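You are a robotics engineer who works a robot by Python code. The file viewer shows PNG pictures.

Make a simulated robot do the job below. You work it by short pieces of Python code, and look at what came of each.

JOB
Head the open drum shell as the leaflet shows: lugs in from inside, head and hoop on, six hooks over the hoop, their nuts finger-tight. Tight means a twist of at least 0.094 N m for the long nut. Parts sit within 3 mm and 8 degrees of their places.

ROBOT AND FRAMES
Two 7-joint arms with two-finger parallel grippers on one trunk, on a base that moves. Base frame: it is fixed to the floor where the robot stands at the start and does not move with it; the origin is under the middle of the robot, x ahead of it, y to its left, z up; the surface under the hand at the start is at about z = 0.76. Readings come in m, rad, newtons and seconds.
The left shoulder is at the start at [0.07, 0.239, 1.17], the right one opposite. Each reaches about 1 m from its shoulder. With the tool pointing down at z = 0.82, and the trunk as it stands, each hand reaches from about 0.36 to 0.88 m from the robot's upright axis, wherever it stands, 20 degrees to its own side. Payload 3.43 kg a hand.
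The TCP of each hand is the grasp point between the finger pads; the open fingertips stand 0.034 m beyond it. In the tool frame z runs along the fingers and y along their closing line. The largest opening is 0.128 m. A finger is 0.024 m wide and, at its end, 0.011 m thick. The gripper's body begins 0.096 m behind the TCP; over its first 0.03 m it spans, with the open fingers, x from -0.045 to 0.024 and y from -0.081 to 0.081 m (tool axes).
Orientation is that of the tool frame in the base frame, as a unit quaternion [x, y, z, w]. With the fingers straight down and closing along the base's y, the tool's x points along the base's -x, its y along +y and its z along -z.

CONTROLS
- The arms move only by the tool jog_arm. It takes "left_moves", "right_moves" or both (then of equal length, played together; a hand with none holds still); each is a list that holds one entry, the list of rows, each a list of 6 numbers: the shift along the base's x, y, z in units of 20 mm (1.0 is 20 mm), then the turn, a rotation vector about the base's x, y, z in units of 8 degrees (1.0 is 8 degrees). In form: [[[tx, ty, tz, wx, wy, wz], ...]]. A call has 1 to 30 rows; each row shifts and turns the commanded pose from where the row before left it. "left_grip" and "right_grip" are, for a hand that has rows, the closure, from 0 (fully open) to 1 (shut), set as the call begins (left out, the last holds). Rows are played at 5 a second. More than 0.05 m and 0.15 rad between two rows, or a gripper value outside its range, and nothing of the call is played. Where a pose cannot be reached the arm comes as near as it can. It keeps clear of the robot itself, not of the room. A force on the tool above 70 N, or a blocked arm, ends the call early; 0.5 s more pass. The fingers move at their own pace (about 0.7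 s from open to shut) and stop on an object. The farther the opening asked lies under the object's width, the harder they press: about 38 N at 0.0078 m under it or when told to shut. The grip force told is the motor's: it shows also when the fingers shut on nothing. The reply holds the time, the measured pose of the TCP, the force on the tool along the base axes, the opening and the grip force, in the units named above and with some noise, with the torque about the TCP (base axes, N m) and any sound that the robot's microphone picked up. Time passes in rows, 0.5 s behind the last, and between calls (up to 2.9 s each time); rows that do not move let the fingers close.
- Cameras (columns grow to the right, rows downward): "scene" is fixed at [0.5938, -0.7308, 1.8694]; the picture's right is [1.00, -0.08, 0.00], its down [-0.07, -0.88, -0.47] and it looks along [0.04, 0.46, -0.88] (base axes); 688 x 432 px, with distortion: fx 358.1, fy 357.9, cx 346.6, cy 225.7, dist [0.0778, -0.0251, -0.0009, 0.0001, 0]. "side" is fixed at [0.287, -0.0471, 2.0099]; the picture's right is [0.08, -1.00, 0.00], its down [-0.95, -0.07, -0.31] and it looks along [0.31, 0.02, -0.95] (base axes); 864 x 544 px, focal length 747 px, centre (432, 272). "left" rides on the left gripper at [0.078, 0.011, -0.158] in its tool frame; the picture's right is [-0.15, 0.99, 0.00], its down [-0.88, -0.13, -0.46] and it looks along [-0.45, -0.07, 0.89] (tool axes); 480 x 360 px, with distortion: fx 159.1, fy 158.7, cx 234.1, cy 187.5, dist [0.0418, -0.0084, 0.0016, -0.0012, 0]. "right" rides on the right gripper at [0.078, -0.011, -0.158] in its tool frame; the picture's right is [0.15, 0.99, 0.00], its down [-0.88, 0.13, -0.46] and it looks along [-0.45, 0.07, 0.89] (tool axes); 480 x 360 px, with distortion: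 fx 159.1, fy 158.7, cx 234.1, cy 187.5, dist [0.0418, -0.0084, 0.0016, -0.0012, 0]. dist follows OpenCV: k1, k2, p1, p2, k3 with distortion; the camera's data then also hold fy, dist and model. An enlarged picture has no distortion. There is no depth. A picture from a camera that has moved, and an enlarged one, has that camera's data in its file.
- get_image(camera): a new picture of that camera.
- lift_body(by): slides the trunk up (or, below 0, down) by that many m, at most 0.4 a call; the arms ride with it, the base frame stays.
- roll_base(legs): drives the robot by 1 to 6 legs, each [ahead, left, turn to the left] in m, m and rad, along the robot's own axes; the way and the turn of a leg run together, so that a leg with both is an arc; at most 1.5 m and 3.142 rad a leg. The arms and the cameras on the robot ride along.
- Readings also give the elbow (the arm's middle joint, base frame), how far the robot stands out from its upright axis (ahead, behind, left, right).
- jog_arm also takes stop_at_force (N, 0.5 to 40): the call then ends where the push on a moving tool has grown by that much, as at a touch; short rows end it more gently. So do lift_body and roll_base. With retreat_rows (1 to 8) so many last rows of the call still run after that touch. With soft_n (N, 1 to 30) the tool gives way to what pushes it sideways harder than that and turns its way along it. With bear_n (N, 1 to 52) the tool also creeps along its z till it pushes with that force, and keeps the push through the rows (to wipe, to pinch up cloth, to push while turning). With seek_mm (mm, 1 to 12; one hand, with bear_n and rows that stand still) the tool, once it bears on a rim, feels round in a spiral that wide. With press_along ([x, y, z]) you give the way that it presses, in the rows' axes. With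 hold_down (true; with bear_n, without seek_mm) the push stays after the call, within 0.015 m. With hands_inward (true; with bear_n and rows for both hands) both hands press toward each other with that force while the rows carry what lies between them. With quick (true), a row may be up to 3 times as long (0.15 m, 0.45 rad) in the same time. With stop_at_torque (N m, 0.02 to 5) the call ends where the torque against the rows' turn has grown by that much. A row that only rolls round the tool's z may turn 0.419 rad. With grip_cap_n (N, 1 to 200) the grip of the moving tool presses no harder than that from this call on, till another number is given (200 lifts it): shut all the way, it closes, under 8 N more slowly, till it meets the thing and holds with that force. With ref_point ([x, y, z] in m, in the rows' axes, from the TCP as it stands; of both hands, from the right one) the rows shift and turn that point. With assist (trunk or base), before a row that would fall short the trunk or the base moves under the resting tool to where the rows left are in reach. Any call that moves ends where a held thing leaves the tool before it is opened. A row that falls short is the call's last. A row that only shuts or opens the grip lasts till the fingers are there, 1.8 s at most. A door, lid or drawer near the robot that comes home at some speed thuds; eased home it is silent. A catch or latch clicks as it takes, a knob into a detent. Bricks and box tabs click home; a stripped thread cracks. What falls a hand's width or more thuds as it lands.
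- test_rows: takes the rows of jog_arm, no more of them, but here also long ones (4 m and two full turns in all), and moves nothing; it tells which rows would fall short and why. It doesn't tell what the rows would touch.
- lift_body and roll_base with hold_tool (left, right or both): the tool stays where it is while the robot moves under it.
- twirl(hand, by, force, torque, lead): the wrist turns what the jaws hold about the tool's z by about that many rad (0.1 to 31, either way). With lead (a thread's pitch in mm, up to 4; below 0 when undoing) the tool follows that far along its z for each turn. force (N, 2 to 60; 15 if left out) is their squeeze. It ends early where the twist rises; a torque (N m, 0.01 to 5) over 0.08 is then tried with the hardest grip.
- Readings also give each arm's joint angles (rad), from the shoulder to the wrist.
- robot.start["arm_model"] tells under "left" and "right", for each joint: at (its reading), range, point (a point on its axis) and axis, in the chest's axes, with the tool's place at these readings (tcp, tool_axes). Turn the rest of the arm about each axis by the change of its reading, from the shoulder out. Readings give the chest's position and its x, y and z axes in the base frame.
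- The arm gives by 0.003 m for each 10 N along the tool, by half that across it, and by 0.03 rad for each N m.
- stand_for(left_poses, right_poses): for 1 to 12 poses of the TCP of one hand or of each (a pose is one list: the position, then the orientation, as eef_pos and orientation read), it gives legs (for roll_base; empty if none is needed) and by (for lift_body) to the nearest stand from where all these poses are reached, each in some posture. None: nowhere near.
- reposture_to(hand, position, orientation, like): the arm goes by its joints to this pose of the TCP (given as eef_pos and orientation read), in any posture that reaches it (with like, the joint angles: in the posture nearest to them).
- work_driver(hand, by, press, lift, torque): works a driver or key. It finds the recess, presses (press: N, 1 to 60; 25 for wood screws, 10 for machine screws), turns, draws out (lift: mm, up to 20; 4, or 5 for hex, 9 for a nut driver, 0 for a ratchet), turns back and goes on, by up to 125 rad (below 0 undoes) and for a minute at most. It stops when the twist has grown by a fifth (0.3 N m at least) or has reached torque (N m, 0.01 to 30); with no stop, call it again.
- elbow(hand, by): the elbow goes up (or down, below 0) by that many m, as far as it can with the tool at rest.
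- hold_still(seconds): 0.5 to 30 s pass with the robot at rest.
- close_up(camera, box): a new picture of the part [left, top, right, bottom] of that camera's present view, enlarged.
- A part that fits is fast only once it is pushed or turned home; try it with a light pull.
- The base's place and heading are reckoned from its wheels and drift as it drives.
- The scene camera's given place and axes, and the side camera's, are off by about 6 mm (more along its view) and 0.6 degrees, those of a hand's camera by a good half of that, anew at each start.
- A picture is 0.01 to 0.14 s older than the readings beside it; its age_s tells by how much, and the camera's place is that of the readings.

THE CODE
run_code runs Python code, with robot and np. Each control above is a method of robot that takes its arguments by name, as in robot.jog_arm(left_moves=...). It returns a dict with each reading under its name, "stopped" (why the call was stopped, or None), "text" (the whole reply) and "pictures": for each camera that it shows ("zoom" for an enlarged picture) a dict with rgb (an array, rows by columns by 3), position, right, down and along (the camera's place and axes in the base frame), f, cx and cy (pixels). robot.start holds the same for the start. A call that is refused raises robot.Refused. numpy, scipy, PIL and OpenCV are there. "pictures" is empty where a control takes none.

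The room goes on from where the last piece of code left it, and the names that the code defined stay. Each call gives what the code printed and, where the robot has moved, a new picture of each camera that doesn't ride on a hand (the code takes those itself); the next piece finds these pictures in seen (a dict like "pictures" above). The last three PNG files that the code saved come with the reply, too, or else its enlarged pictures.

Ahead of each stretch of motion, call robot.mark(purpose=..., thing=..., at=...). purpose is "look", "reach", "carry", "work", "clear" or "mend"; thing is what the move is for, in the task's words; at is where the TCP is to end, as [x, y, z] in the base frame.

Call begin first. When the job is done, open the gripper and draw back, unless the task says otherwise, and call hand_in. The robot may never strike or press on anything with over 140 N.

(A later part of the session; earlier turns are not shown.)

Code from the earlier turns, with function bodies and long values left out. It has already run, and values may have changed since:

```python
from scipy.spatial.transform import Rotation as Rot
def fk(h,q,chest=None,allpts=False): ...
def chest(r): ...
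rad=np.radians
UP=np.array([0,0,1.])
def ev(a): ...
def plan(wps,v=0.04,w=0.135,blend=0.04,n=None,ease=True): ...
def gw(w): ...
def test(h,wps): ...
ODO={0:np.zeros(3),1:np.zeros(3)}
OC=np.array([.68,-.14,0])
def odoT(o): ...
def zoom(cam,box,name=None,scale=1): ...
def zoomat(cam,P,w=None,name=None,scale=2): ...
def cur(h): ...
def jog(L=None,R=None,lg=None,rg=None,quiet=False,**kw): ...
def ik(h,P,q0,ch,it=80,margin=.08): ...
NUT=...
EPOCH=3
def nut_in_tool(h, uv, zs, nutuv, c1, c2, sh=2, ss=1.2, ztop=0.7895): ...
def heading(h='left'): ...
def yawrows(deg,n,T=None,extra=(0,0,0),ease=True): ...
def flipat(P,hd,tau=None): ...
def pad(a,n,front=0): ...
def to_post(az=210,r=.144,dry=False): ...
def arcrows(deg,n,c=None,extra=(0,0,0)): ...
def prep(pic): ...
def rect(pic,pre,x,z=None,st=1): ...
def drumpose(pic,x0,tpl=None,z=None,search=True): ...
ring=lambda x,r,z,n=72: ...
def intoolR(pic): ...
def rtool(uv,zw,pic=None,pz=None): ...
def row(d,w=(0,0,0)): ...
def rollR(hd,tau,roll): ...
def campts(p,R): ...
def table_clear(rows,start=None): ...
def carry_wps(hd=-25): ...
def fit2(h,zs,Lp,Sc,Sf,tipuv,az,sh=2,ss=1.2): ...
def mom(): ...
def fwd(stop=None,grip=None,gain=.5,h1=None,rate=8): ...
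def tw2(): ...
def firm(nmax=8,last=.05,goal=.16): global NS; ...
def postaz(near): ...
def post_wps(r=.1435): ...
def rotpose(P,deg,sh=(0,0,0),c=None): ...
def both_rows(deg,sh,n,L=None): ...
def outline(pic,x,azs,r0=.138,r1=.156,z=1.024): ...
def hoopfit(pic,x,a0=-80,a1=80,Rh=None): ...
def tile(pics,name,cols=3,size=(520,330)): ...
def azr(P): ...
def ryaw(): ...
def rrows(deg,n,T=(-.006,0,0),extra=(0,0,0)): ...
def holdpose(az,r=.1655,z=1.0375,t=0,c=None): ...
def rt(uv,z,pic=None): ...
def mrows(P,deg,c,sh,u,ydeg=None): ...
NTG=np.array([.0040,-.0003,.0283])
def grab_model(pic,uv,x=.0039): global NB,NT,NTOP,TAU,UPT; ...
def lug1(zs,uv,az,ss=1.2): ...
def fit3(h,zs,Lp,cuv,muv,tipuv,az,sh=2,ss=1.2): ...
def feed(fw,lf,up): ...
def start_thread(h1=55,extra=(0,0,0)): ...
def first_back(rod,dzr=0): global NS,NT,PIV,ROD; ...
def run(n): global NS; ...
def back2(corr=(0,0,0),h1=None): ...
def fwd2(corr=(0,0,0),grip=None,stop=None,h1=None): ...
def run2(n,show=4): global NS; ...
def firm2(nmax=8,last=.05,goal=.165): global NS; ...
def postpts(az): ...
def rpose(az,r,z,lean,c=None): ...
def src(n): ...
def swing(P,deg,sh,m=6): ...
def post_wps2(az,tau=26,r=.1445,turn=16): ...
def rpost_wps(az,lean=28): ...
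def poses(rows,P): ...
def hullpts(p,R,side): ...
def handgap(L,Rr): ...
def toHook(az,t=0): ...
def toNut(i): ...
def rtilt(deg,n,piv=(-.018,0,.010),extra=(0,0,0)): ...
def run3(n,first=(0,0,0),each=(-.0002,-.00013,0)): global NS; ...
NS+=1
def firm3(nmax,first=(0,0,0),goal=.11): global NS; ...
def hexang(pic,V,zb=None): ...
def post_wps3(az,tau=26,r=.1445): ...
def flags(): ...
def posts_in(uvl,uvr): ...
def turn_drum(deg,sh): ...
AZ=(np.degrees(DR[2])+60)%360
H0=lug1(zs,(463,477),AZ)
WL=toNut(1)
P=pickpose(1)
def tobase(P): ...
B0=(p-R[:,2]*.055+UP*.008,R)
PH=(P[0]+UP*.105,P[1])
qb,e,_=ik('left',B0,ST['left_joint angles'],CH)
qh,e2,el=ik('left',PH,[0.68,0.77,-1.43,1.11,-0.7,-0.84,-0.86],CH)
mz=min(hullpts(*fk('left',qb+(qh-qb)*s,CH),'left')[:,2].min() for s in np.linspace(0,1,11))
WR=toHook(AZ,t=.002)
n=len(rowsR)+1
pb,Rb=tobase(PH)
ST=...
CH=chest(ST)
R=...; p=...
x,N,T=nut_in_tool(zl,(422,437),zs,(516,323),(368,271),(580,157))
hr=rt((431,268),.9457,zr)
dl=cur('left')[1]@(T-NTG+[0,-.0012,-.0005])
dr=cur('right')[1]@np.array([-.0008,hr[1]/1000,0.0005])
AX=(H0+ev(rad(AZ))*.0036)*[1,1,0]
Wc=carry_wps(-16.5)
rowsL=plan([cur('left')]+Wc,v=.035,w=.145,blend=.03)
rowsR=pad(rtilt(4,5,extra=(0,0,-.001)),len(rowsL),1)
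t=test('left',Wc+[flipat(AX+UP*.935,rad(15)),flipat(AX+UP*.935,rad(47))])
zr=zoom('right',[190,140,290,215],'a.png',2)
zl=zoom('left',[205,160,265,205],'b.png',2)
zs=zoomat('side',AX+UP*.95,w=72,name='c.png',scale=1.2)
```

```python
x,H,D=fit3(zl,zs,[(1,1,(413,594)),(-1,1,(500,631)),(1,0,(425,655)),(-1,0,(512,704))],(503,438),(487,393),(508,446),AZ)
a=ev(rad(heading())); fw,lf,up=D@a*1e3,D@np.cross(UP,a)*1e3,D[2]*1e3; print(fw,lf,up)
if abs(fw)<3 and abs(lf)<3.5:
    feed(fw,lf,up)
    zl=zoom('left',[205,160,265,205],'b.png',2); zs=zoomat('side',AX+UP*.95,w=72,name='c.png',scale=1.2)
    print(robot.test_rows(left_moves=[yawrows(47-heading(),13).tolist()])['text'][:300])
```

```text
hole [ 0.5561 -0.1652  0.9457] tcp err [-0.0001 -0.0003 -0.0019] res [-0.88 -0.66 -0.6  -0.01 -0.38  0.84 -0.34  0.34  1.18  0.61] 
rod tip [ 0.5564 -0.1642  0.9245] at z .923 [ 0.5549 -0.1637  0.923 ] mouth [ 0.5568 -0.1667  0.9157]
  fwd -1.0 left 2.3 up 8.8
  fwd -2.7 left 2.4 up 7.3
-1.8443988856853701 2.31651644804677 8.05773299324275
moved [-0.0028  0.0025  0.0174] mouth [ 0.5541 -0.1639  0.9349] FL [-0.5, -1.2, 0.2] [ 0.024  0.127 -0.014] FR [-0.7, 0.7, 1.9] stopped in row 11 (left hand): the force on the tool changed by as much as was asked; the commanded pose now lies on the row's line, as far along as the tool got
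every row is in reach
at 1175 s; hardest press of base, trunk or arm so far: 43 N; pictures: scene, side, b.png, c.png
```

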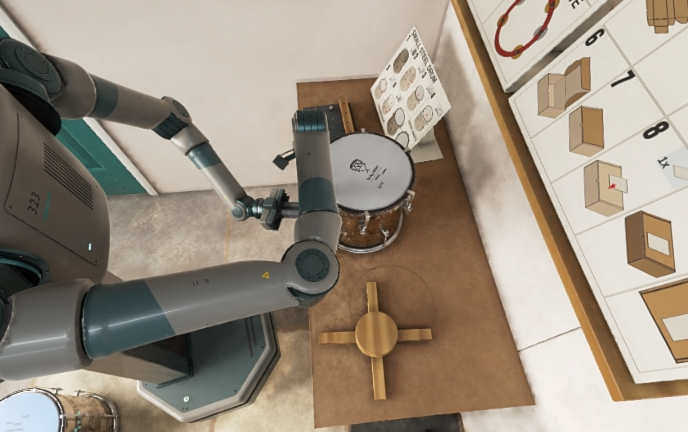

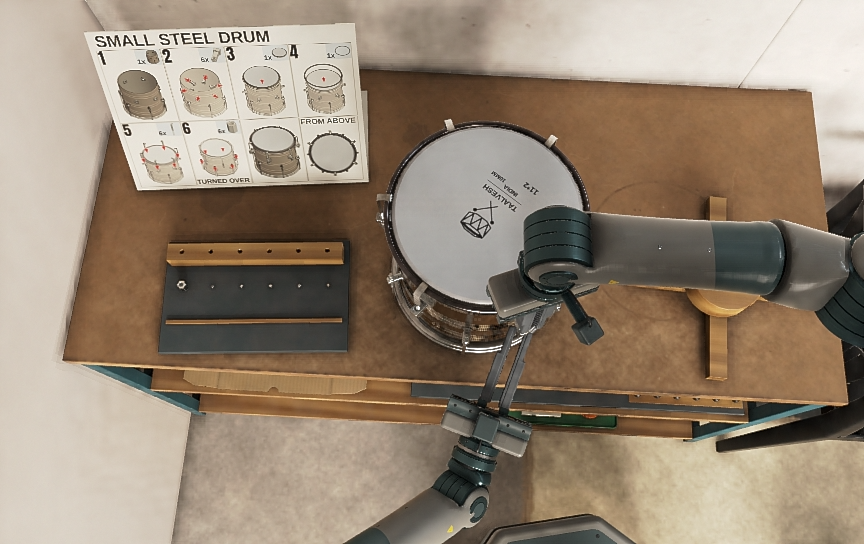

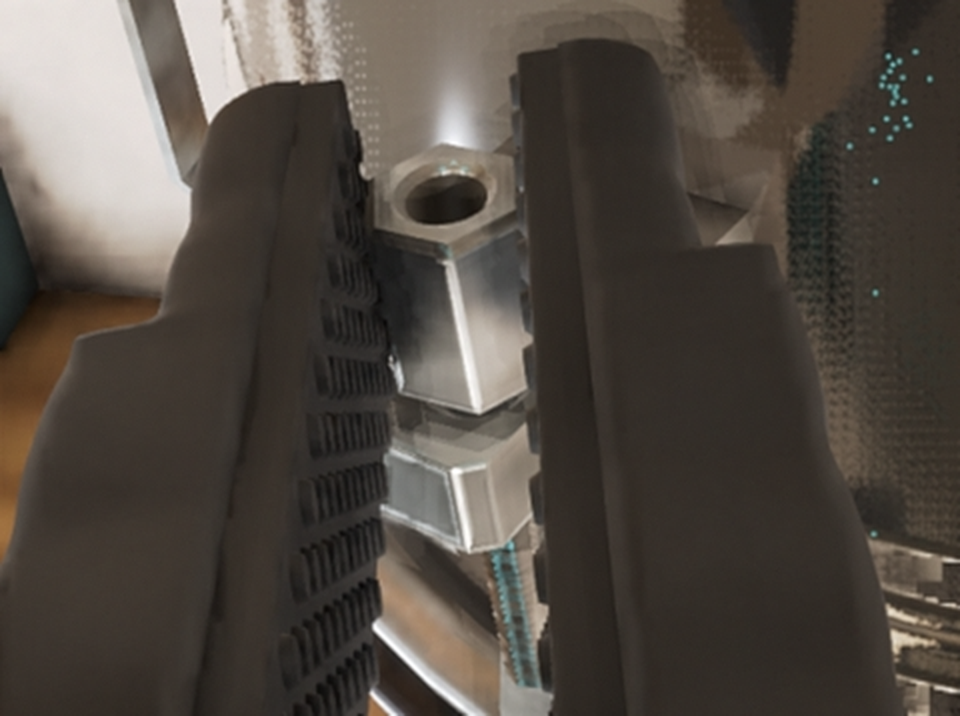

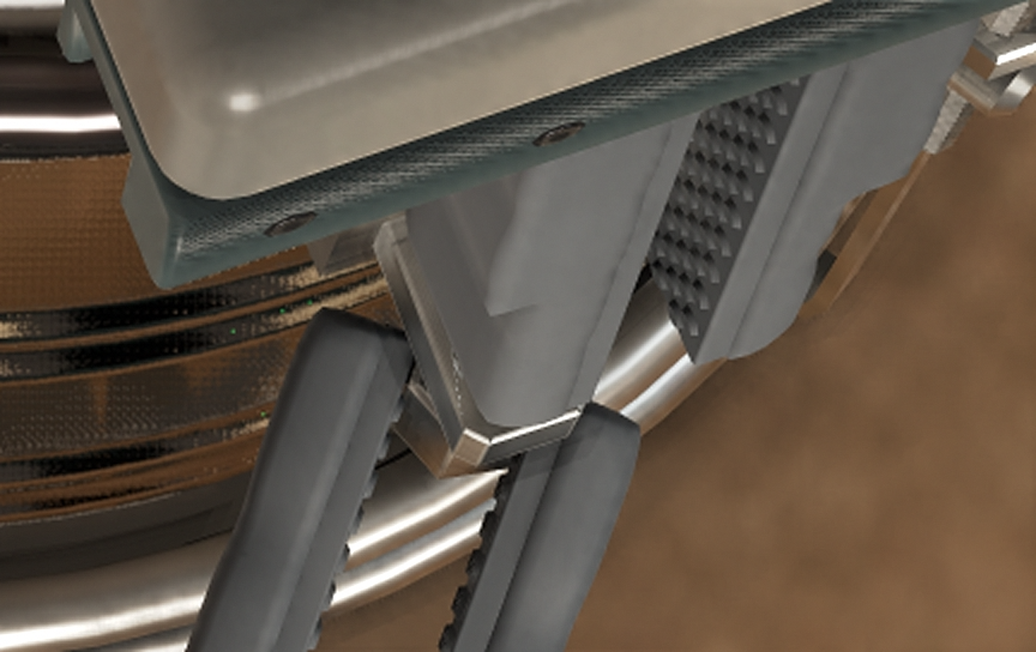

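```python
start_thread(47)
print(ST['left_joint angles'],ST['left_elbow'],ST['hardest press of base, trunk or arm so far'])
zl=zoom('left',[205,160,265,205],'b.png',2); zs=zoomat('side',AX+UP*.95,w=72,name='c.png',scale=1.2); zr=zoom('right',[190,140,290,215],'a.png',2)
```

```text
hd 46.9 mouth [ 0.5552 -0.1638  0.9347] [ 0.0011  0.     -0.0003] FL [-0.3  0.4 -3.2] [ 0.114  0.086 -0.004] FR [0.5, 0.1, 2.6] None
pull [ 0.0008 -0.0004 -0.0005] [-0.36, 1.09, 5.05] [-0.028  0.124 -0.008] [0.73, 0.75, -0.39]
[0.197, -0.026, -1.004, 1.152, -1.693, -1.63, 1.855] [0.1421, -0.1496, 0.9733] 43 N
at 1179 s; hardest press of base, trunk or arm so far: 43 N; pictures: scene, side, b.png, c.png, a.png
```

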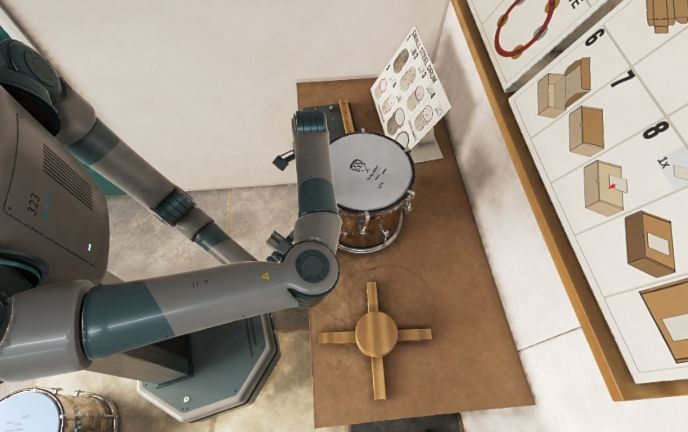

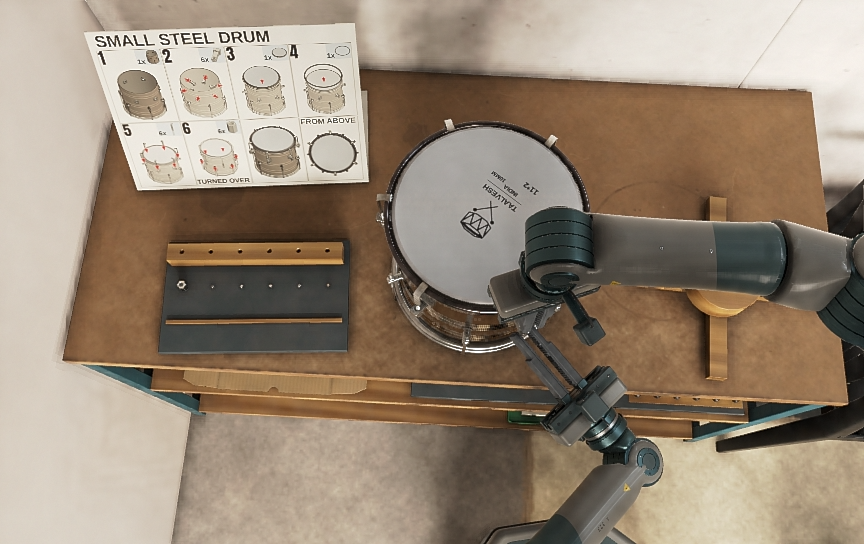

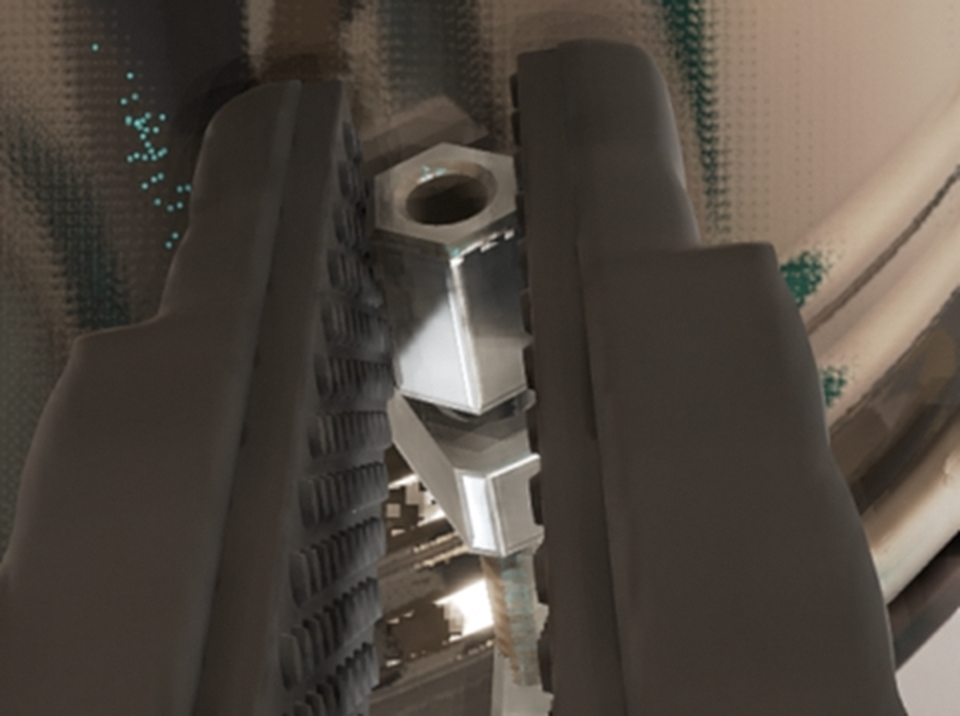

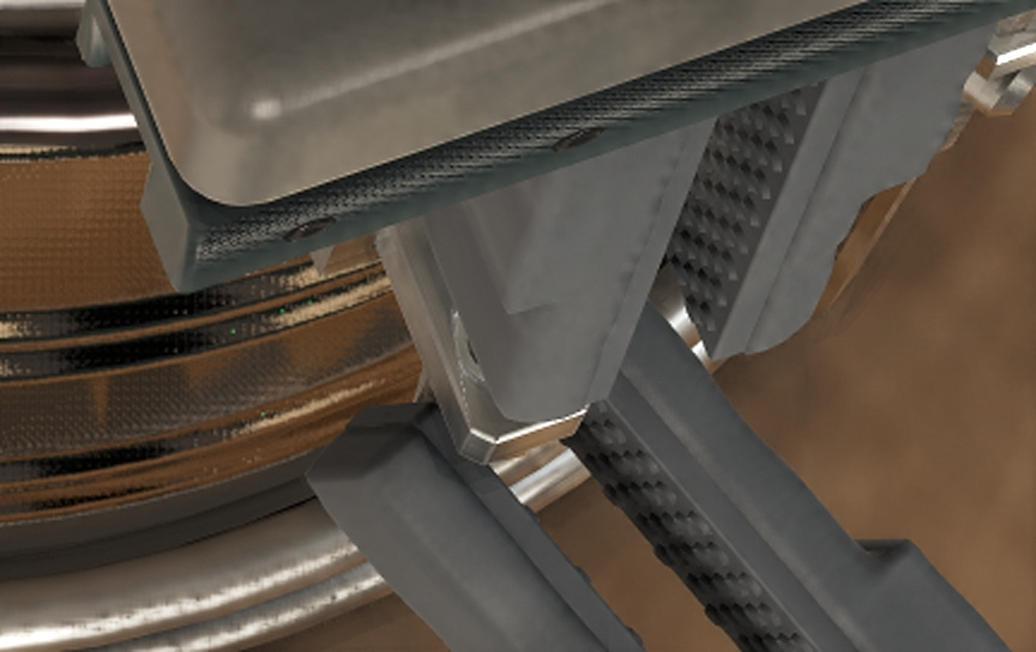

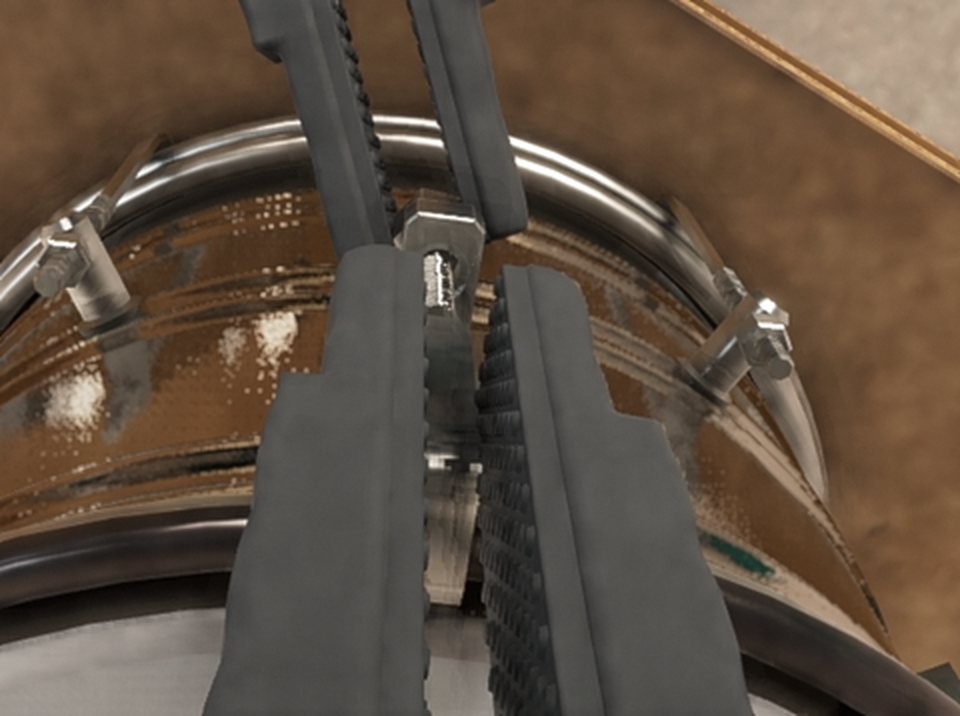

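```python
HOLD=cur('right')
first_back((0.5556,-0.1640,0.9175))
zl=zoom('left',[205,160,265,205],'b.png',2); zs=zoomat('side',AX+UP*.95,w=72,name='c.png',scale=1.2)
```

```text
[-0.0013 -0.0019 -0.001 ]
back hd -13.2 nut [-1.1 -0.1 -0.3] FL [-0.5  0.2  0.3] Tz 0.018 w 0.0183 | R [0.8 0.9 0.7] [0.8, -0.8, 0.3] 0.02  []
at 1182 s; hardest press of base, trunk or arm so far: 43 N; pictures: scene, side, b.png, c.png
```

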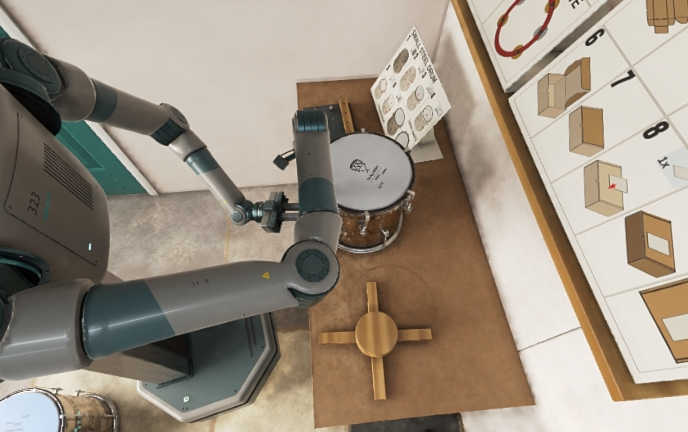

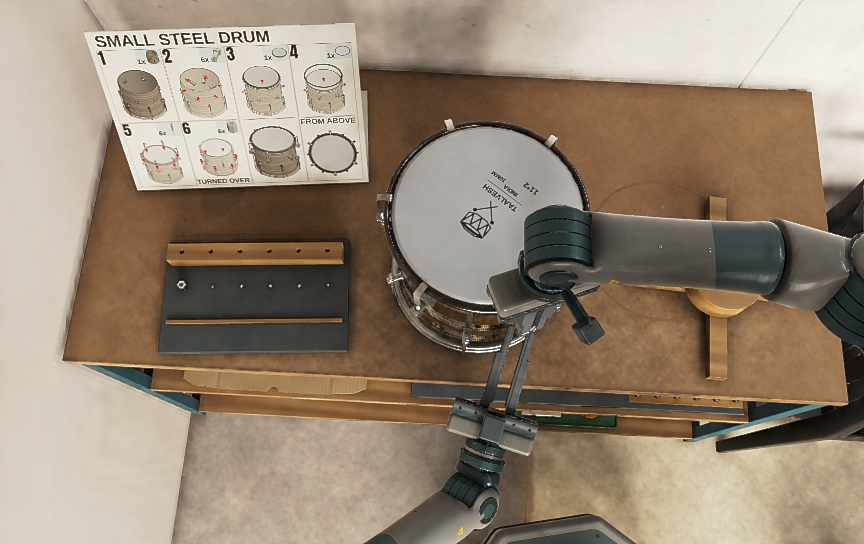

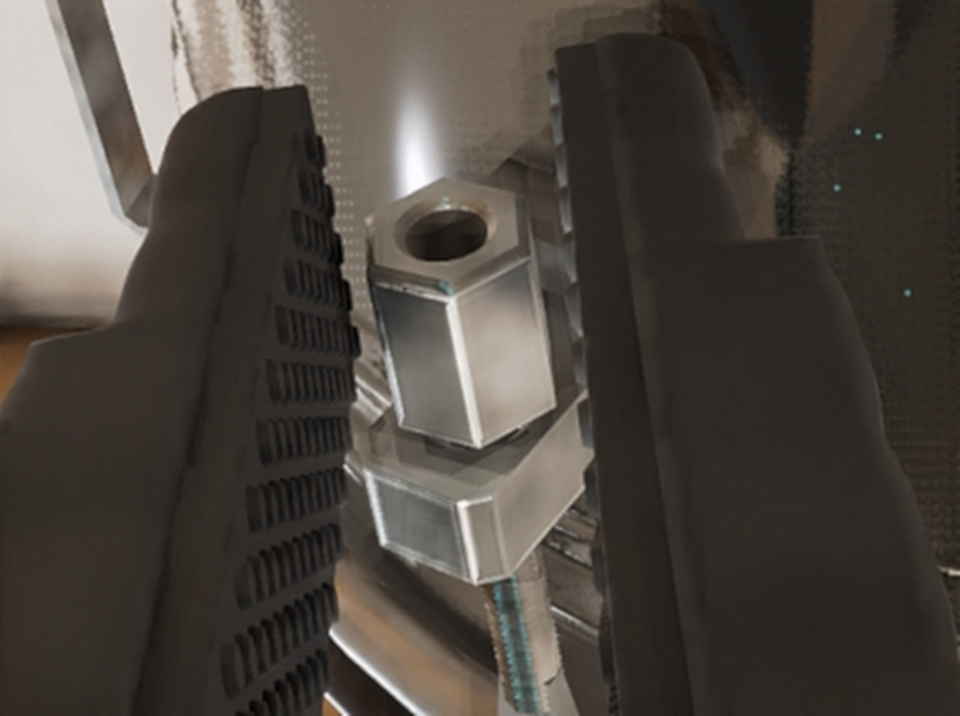

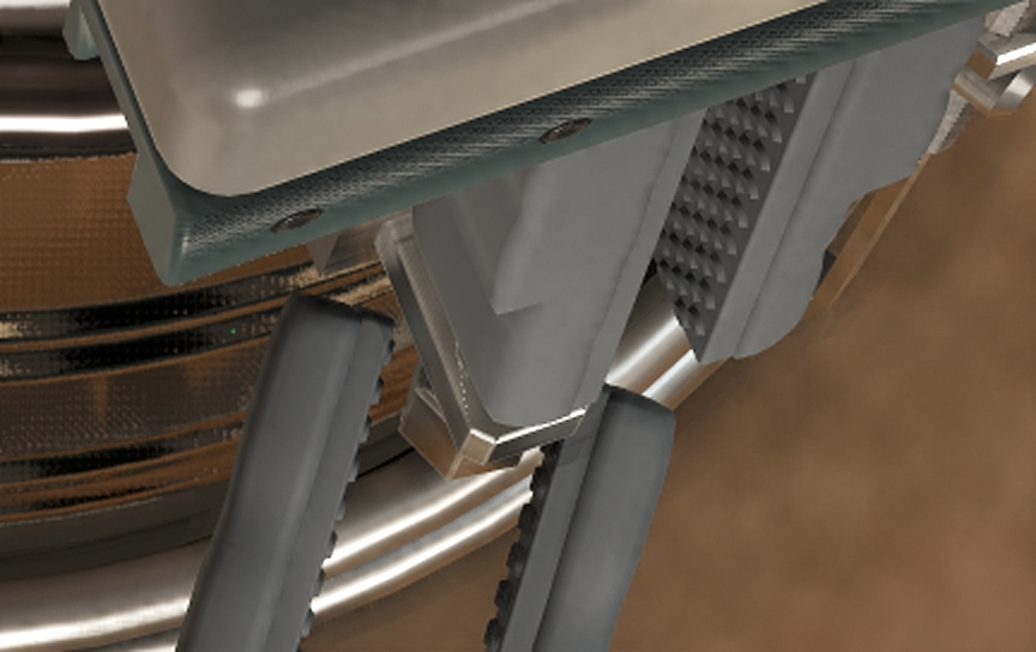

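```python
robot.mark(purpose='work',thing='nut',at=cur('left')[0].tolist())
fwd2(); NS+=1
run3(12,each=(-.0002,-.0001,.00004))
```

```text
fwd hd 46.7 nut [-1.   0.4 -1.2] FL [1.2 0.1 0.3] Tz -0.039 w 0.0129 | R [-0.3  0.1  1. ] [-0.6, 0.2, 0.2] 0.03  []
back hd -13.0 nut [-0.9 -0.1 -1.2] FL [-0.3  0.9  0.7] Tz -0.001 w 0.0187 | R [-1.   1.9  0.2] [-0.5, -0.7, -1.4] -0.02  []
fwd hd 46.6 nut [-2.4  0.3 -0.4] FL [ 1.  -1.8  1. ] Tz -0.000 w 0.0129 | R [ 1.6  0.  -0.1] [0.0, 1.6, -0.4] 0.01  []
back hd -13.1 nut [-2.3  0.2 -0.6] FL [-1.2  0.6 -0.2] Tz -0.018 w 0.0189 | R [-0.5  1.5 -0.6] [0.0, 0.0, 0.4] -0.01  []
fwd hd 46.5 nut [-1.3 -1.3  0.6] FL [ 0.3 -1.9 -0.8] Tz 0.049 w 0.0128 | R [0.5 0.1 0.8] [0.7, 1.7, 0.2] 0.05  []
back hd -13.2 nut [-1.2  1.8  0.1] FL [0.  0.4 0.2] Tz -0.010 w 0.0187 | R [ 0.2  1.1 -0.1] [-0.5, -0.3, 0.6] -0.02  []
fwd hd 46.8 nut [-0.   1.3 -0.6] FL [ 0.9 -1.   0.5] Tz -0.016 w 0.0128 | R [0.4 0.6 1.5] [-0.3, 1.8, 2.6] 0.01  []
back hd -13.2 nut [-1.1  1.3  0.4] FL [-0.4  0.1 -0.4] Tz -0.020 w 0.0186 | R [0.1 0.1 0. ] [0.6, 0.3, 0.5] -0.03  []
fwd hd 46.6 nut [-1.3  0.1  1.3] FL [ 0.9 -1.3  0.8] Tz -0.001 w 0.0127 | R [ 0.2 -0.5  1.1] [-0.9, -0.1, 0.5] 0.0  []
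back hd -13.0 nut [-1.6  1.   1. ] FL [ 1.  -0.2 -0.1] Tz -0.001 w 0.0188 | R [-0.   1.   1.8] [0.6, -0.1, -0.1] -0.02  []
fwd hd 46.6 nut [-0.9 -0.   1.1] FL [-0.3  0.  -0.3] Tz -0.026 w 0.0126 | R [ 0.5  0.4 -0.2] [-0.2, 0.7, -0.9] 0.02  []
back hd -13.2 nut [-1.2  0.7  0.3] FL [0.6 0.  0.2] Tz 0.017 w 0.0185 | R [ 0.3  1.7 -0.1] [0.2, -0.4, 0.0] 0.0  []
fwd hd 46.9 nut [-2.2  0.7  0.4] FL [ 0.5 -1.1 -0.8] Tz -0.012 w 0.0132 | R [-0.2  0.3  0.6] [-0.8, 0.5, 0.2] 0.05  []
back hd -13.1 nut [-1.5 -0.2 -0.3] FL [-0.1  0.9  0.5] Tz -0.032 w 0.0187 | R [-0.   0.1 -0.5] [0.9, -0.1, 0.2] -0.01  []
fwd hd 46.7 nut [-0.2  0.4  1.6] FL [-1.1 -1.6 -0.3] Tz -0.022 w 0.0124 | R [0.7 0.4 0.9] [0.0, 0.5, 0.7] 0.05  []
back hd -13.2 nut [-1.   0.7  0.2] FL [ 0.6  0.2 -0.3] Tz -0.018 w 0.0187 | R [0.4 0.8 0.2] [-0.9, -0.3, 0.1] 0.03  []
fwd hd 46.8 nut [-2.1  0.6  0.3] FL [ 0.9 -0.9  2.1] Tz 0.032 w 0.013 | R [ 0.4 -1.   0. ] [-0.9, -1.4, -1.0] 0.0  []
back hd -13.1 nut [0.  0.9 1. ] FL [-0.1 -0.1  0.4] Tz 0.013 w 0.0187 | R [-0.6  0.6  0.4] [0.0, -0.9, 0.6] -0.01  []
fwd hd 46.8 nut [-2.6 -1.1  0.4] FL [ 1.2 -0.9  0.1] Tz -0.022 w 0.013 | R [ 0.6 -1.  -0.3] [-2.7, -0.2, -1.6] 0.0  []
back hd -13.0 nut [-1.6  0.7  0.3] FL [ 0.2  0.1 -1. ] Tz -0.014 w 0.0187 | R [-0.6  0.7  0. ] [-1.0, 0.3, 0.2] -0.03  []
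fwd hd 46.5 nut [-2.6  0.2 -0.2] FL [-1.7 -1.9  0.4] Tz -0.038 w 0.0132 | R [0.4 1.5 0. ] [0.0, 2.1, -0.7] -0.01  []
back hd -13.3 nut [-1.6  1.   0.1] FL [0.4 0.2 0.7] Tz 0.003 w 0.0188 | R [ 0.2  2.  -0.1] [0.5, -0.3, 0.4] -0.02  []
fwd hd 46.9 nut [-1.3 -1.4  0.9] FL [-0.6  0.7  0.4] Tz 0.007 w 0.013 | R [-0.3 -0.5 -0.1] [0.3, -1.7, -0.6] 0.0  []
back hd -13.2 nut [-1.   1.9  0.2] FL [-0.2 -0.9  0.7] Tz 0.013 w 0.0189 | R [0.7 1.9 0.2] [0.2, 0.2, -0.8] -0.01  []
fwd hd 46.8 nut [-2.1 -0.9  1.5] FL [ 1.5 -0.2  3. ] Tz -0.009 w 0.0129 | R [-0.3  0.1 -0.1] [0.1, -0.8, 0.2] 0.0  []
strokes 14 [0.164, -0.04, -0.939, 1.159, -1.756, -1.578, 1.866] [0.1307, -0.1587, 0.9729]
at 1246 s; hardest press of base, trunk or arm so far: 43 N; pictures: scene, side, a.png
```

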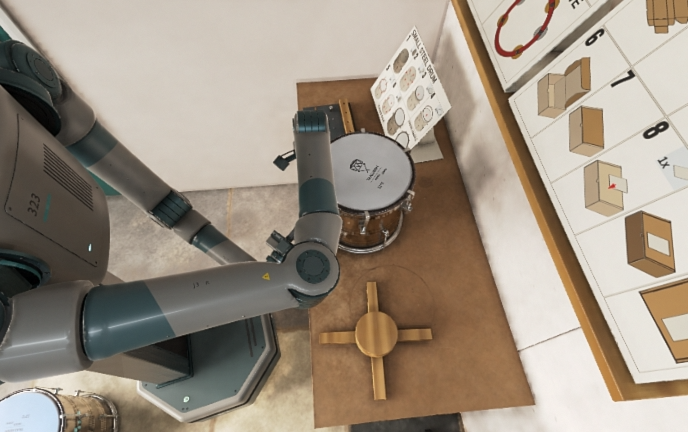

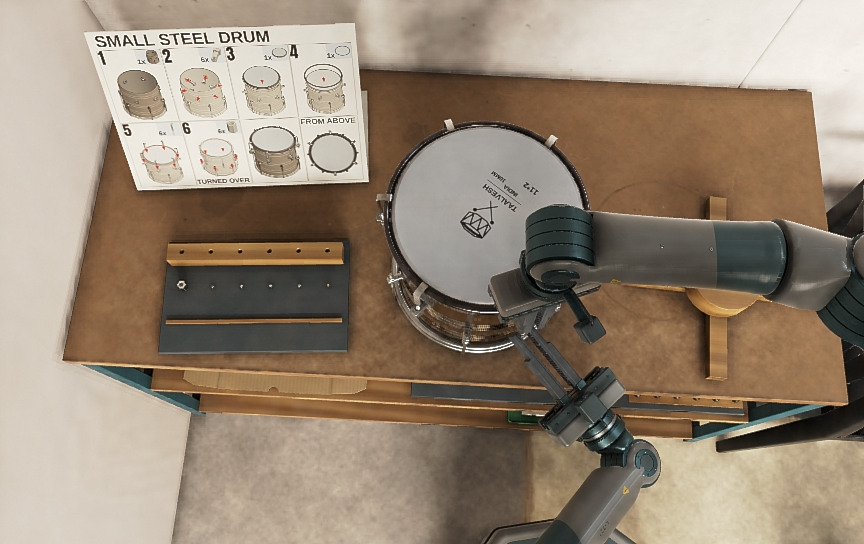

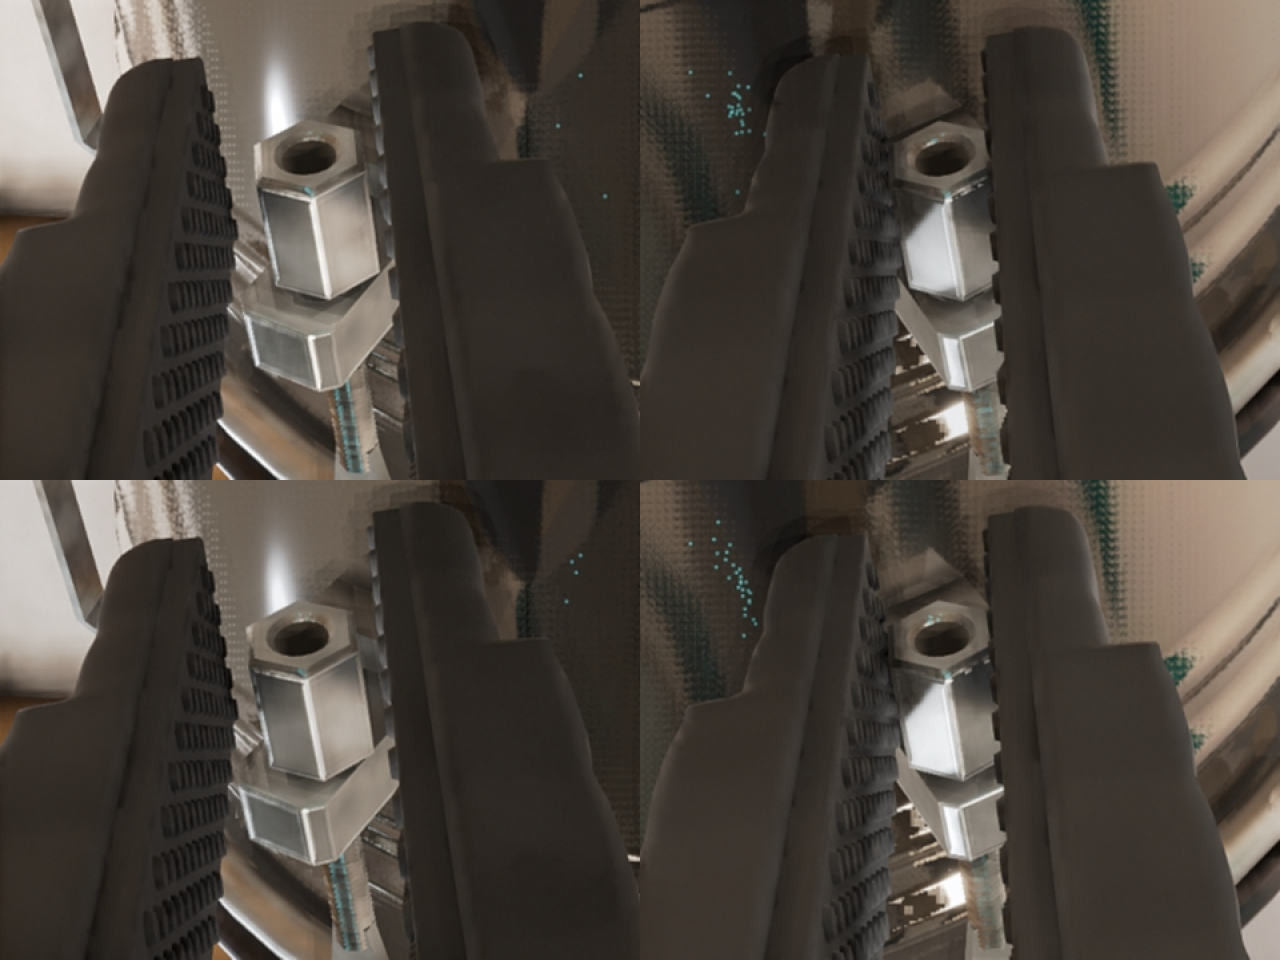

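```python
robot.mark(purpose='work',thing='nut',at=cur('left')[0].tolist())
run3(12,first=(.0005,0,0),each=(-.00018,-.0001,.00002))
```

```text
back hd -12.9 nut [-0.2  0.1  1.2] FL [ 0.4 -1.2 -0.4] Tz -0.012 w 0.0189 | R [-0.2  2.   0.8] [0.0, 0.0, 0.2] -0.01  []
fwd hd 47.0 nut [-1.4  0.8  0.9] FL [ 0.3 -0.3 -0.3] Tz 0.011 w 0.0127 | R [0.4 0.3 0.2] [-0.6, 1.2, -0.7] 0.03  []
back hd -13.1 nut [-2.3  0.6  0.8] FL [ 0.8 -0.7 -0.7] Tz -0.007 w 0.0189 | R [0.5 2.1 0.4] [0.9, -0.8, -0.2] 0.0  []
fwd hd 46.8 nut [-1.4 -1.5  1.5] FL [ 2.3  3.2 -0.2] Tz -0.033 w 0.0129 | R [ 0.2 -0.4  0. ] [-0.8, -2.0, -0.2] 0.01  []
back hd -13.0 nut [-2.4  1.7 -0.3] FL [ 0.  -0.2  0.7] Tz 0.025 w 0.0191 | R [0.5 0.8 0.4] [-0.3, 0.1, 0.1] 0.01  []
fwd hd 46.7 nut [-2.5 -0.4 -0.2] FL [ 0.8 -0.7  0.2] Tz -0.013 w 0.0129 | R [0.2 0.  0.3] [-0.5, 1.3, -0.3] -0.01  []
back hd -13.1 nut [-2.  -0.1  1.7] FL [-0.6  0.1  0.8] Tz 0.011 w 0.0191 | R [0.4 1.8 0.4] [0.8, -0.1, -0.3] -0.03  []
fwd hd 46.7 nut [-1.1 -0.5  1. ] FL [-0.5  1.4  3. ] Tz -0.064 w 0.0128 | R [ 0.4 -0.8  1. ] [-0.1, -1.8, -1.4] 0.02  []
back hd -13.1 nut [-1.5 -0.7  0.2] FL [ 1.3  0.7 -0.4] Tz -0.025 w 0.0186 | R [0.2 2.  0.2] [1.1, -0.4, -0.3] -0.01  []
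fwd hd 46.7 nut [-0.4  0.3  0.8] FL [-0.9  0.1 -1.1] Tz -0.018 w 0.0129 | R [0.9 0.3 0.3] [0.7, -0.2, -0.2] 0.01  []
back hd -13.1 nut [-1.6  0.7 -0. ] FL [-0.7  0.  -0.4] Tz 0.024 w 0.0189 | R [-0.7  1.  -0.2] [-0.3, -0.1, 0.1] 0.0  []
fwd hd 46.7 nut [-3.  -1.6  1.1] FL [ 1.9 -0.3 -0.1] Tz 0.001 w 0.0128 | R [ 0.9 -1.5  0.7] [-1.6, -1.3, 0.2] -0.02  []
back hd -13.1 nut [-3.5 -1.7  0.7] FL [-0.4  0.7  0.8] Tz 0.005 w 0.0188 | R [0.6 1.4 0.5] [0.0, 0.8, 0.0] -0.01  []
fwd hd 46.9 nut [-0.9  0.6  1.1] FL [-1.1 -1.  -0.4] Tz -0.053 w 0.0122 | R [-0.3  0.8 -0.1] [-1.0, 0.6, -0.1] -0.01  []
back hd -13.2 nut [-2.  -0.6 -0.4] FL [ 0.   0.4 -0.4] Tz -0.020 w 0.0187 | R [0.5 1.6 0.1] [-0.2, -0.7, 0.1] 0.04  []
fwd hd 46.8 nut [-1.8 -1.5  0.5] FL [ 4.1  2.9 -0.4] Tz -0.004 w 0.0129 | R [ 0.6 -0.8  0.6] [-1.7, -0.3, 0.5] 0.0  []
back hd -13.2 nut [-1.6 -0.6  1. ] FL [1.4 0.2 0.2] Tz -0.063 w 0.0187 | R [-0.1  0.9 -0.5] [-0.4, -0.4, 0.0] 0.01  []
fwd hd 46.6 nut [-0.9 -2.1  1. ] FL [0.4 1.8 1.1] Tz -0.044 w 0.0129 | R [ 0.9 -0.2  0. ] [-1.0, -1.0, 0.5] -0.01  []
back hd -13.1 nut [-1.2 -0.2 -1.1] FL [0.7 0.  0.4] Tz -0.034 w 0.0189 | R [-0.2  1.  -0.1] [0.0, -0.6, -0.2] -0.06  []
fwd hd 46.9 nut [-1.4  0.2 -0.7] FL [ 0.5  1.  -0.7] Tz 0.012 w 0.0125 | R [ 0.2 -0.1  0.2] [-0.8, -0.6, 1.9] 0.04  []
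back hd -13.1 nut [-2.5 -0.7 -0.8] FL [-0.6  0.3 -0.7] Tz 0.016 w 0.0186 | R [0.1 0.2 0.2] [0.3, -1.9, 0.1] -0.04  []
fwd hd 46.9 nut [-2.7 -1.3 -0.1] FL [1.6 1.  0. ] Tz -0.048 w 0.0129 | R [-0.1  0.3  0.1] [-1.1, 0.7, 0.8] 0.07  []
back hd -13.0 nut [-2.9 -0.4 -1.6] FL [-0.2  0.   0.2] Tz 0.011 w 0.0188 | R [-0.1  0.1  0.1] [-1.4, -2.2, 0.2] -0.01  []
fwd hd 46.7 nut [-2.4 -1.2 -0.7] FL [-2.4  0.1  0.2] Tz -0.046 w 0.0133 | R [-0.1 -0.7  0.7] [0.1, 1.3, -1.0] 0.04  []
strokes 26 [0.143, -0.056, -0.897, 1.162, -1.789, -1.546, 1.868] [0.1235, -0.1656, 0.9701]
at 1309 s; hardest press of base, trunk or arm so far: 43 N; pictures: scene, side, a.png
```

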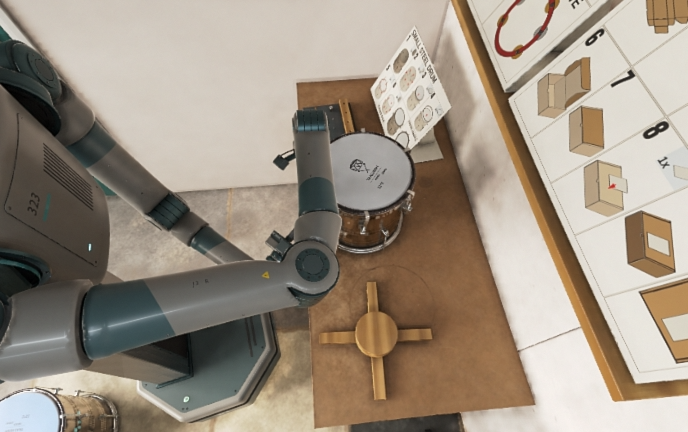

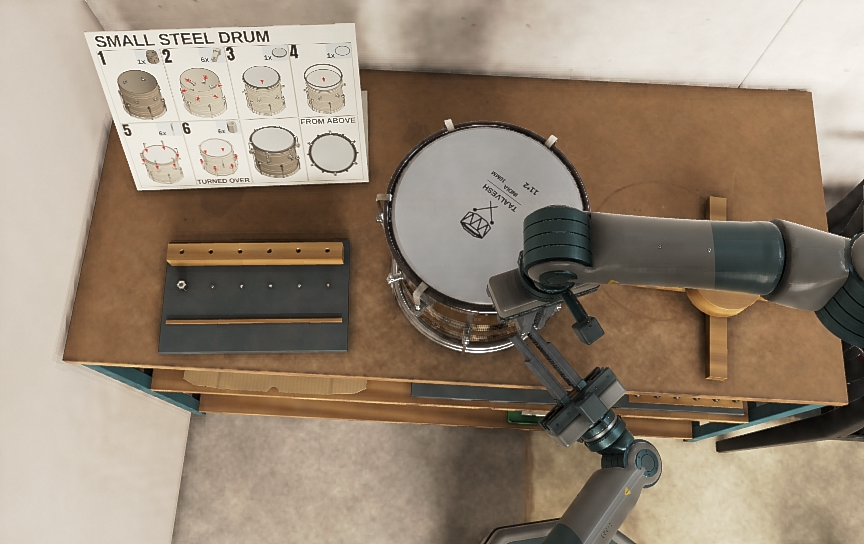

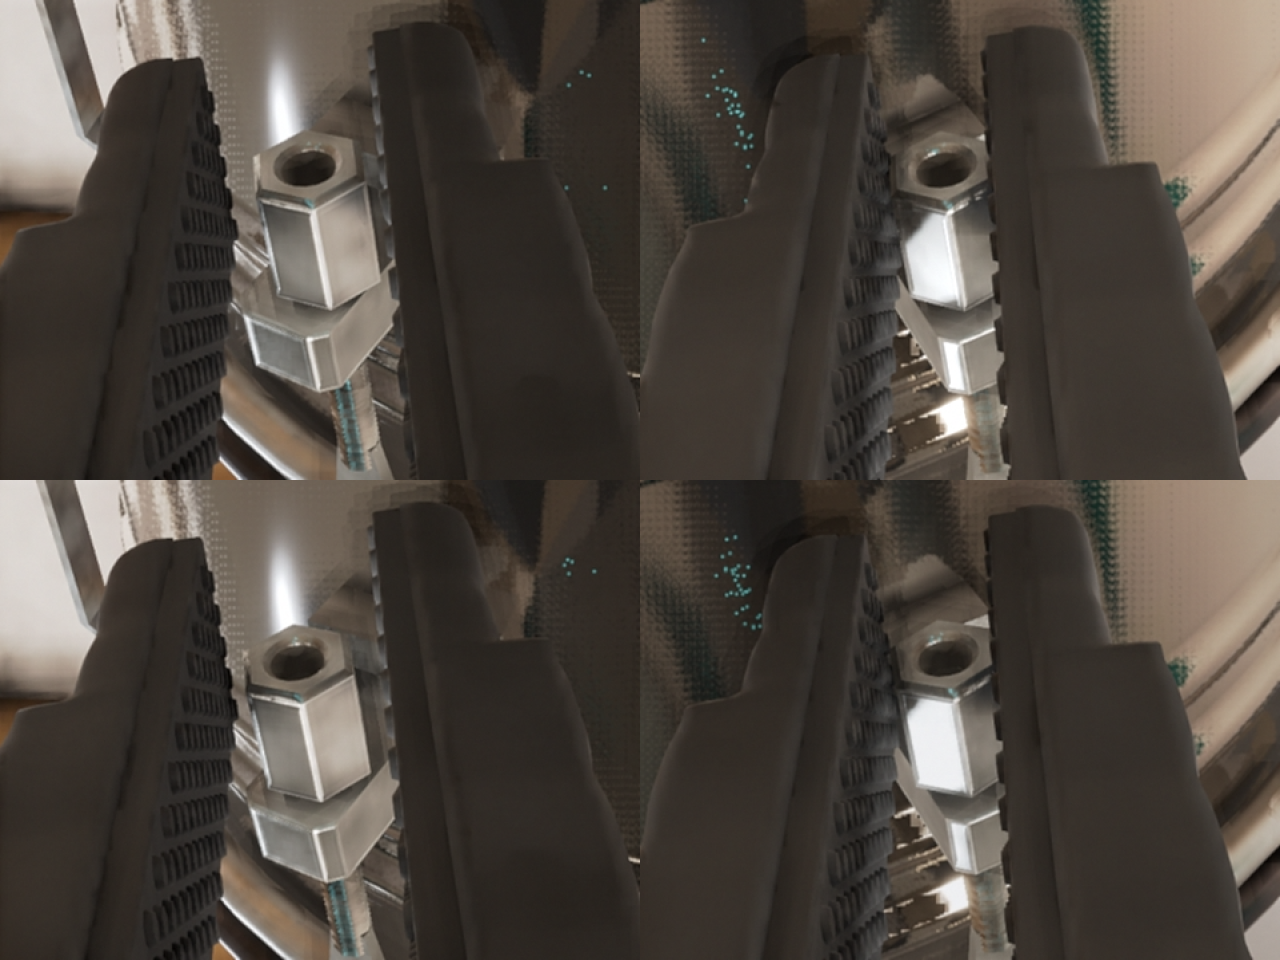

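```python
robot.mark(purpose='work',thing='nut',at=cur('left')[0].tolist())
firm3(3,first=(.0009,.0005,.0018),goal=.075)
zs=zoomat('side',AX+UP*.95,w=72,name='c.png',scale=1.2); zr=zoom('right',[190,140,290,215],'a.png',2); zl=zoom('left',[205,160,265,205],'b.png',2)
```

```text
back hd -13.1 nut [-1.7  0.3  3.5] FL [-0.7  1.2 -1.3] Tz -0.006 w 0.0184 | R [-0.1 -0.8  0.7] [0.0, -3.5, -0.9] -0.03  []
fwd hd 46.7 nut [-1.9  0.8  1.3] FL [1.3 0.9 1.8] Tz -0.062 w 0.0129 | R [-0.1 -0.7  0.6] [-0.7, 1.4, -0.6] 0.04  []
   twist L 0.062
back hd -13.2 nut [-0.7  0.2  1.9] FL [-0.1  0.4  0.3] Tz -0.019 w 0.0188 | R [-0.2 -0.7  0.6] [-0.2, -1.8, -0.5] 0.02  []
fwd hd 46.9 nut [-1.1  1.3  3.1] FL [ 0.8  1.7 -0.3] Tz -0.075 w 0.0123 | R [-0.2 -0.5  0.5] [-1.5, 1.0, -1.8] 0.13  []
   twist L 0.075
back hd -13.0 nut [-2.3  0.   1.9] FL [-0.4  0.8 -0.2] Tz 0.012 w 0.0184 | R [-0.2 -0.6  0.5] [-1.6, -1.4, -1.1] -0.02  []
fwd hd 46.3 nut [-0.5 -0.6  2.2] FL [ 3.4 -1.7  0.4] Tz -0.087 w 0.0126 | R [-0.2 -0.6  0.5] [-1.5, 1.8, -1.4] 0.09  []
   twist L 0.087
strokes 29
at 1324 s; hardest press of base, trunk or arm so far: 43 N; pictures: scene, side, c.png, a.png, b.png
```

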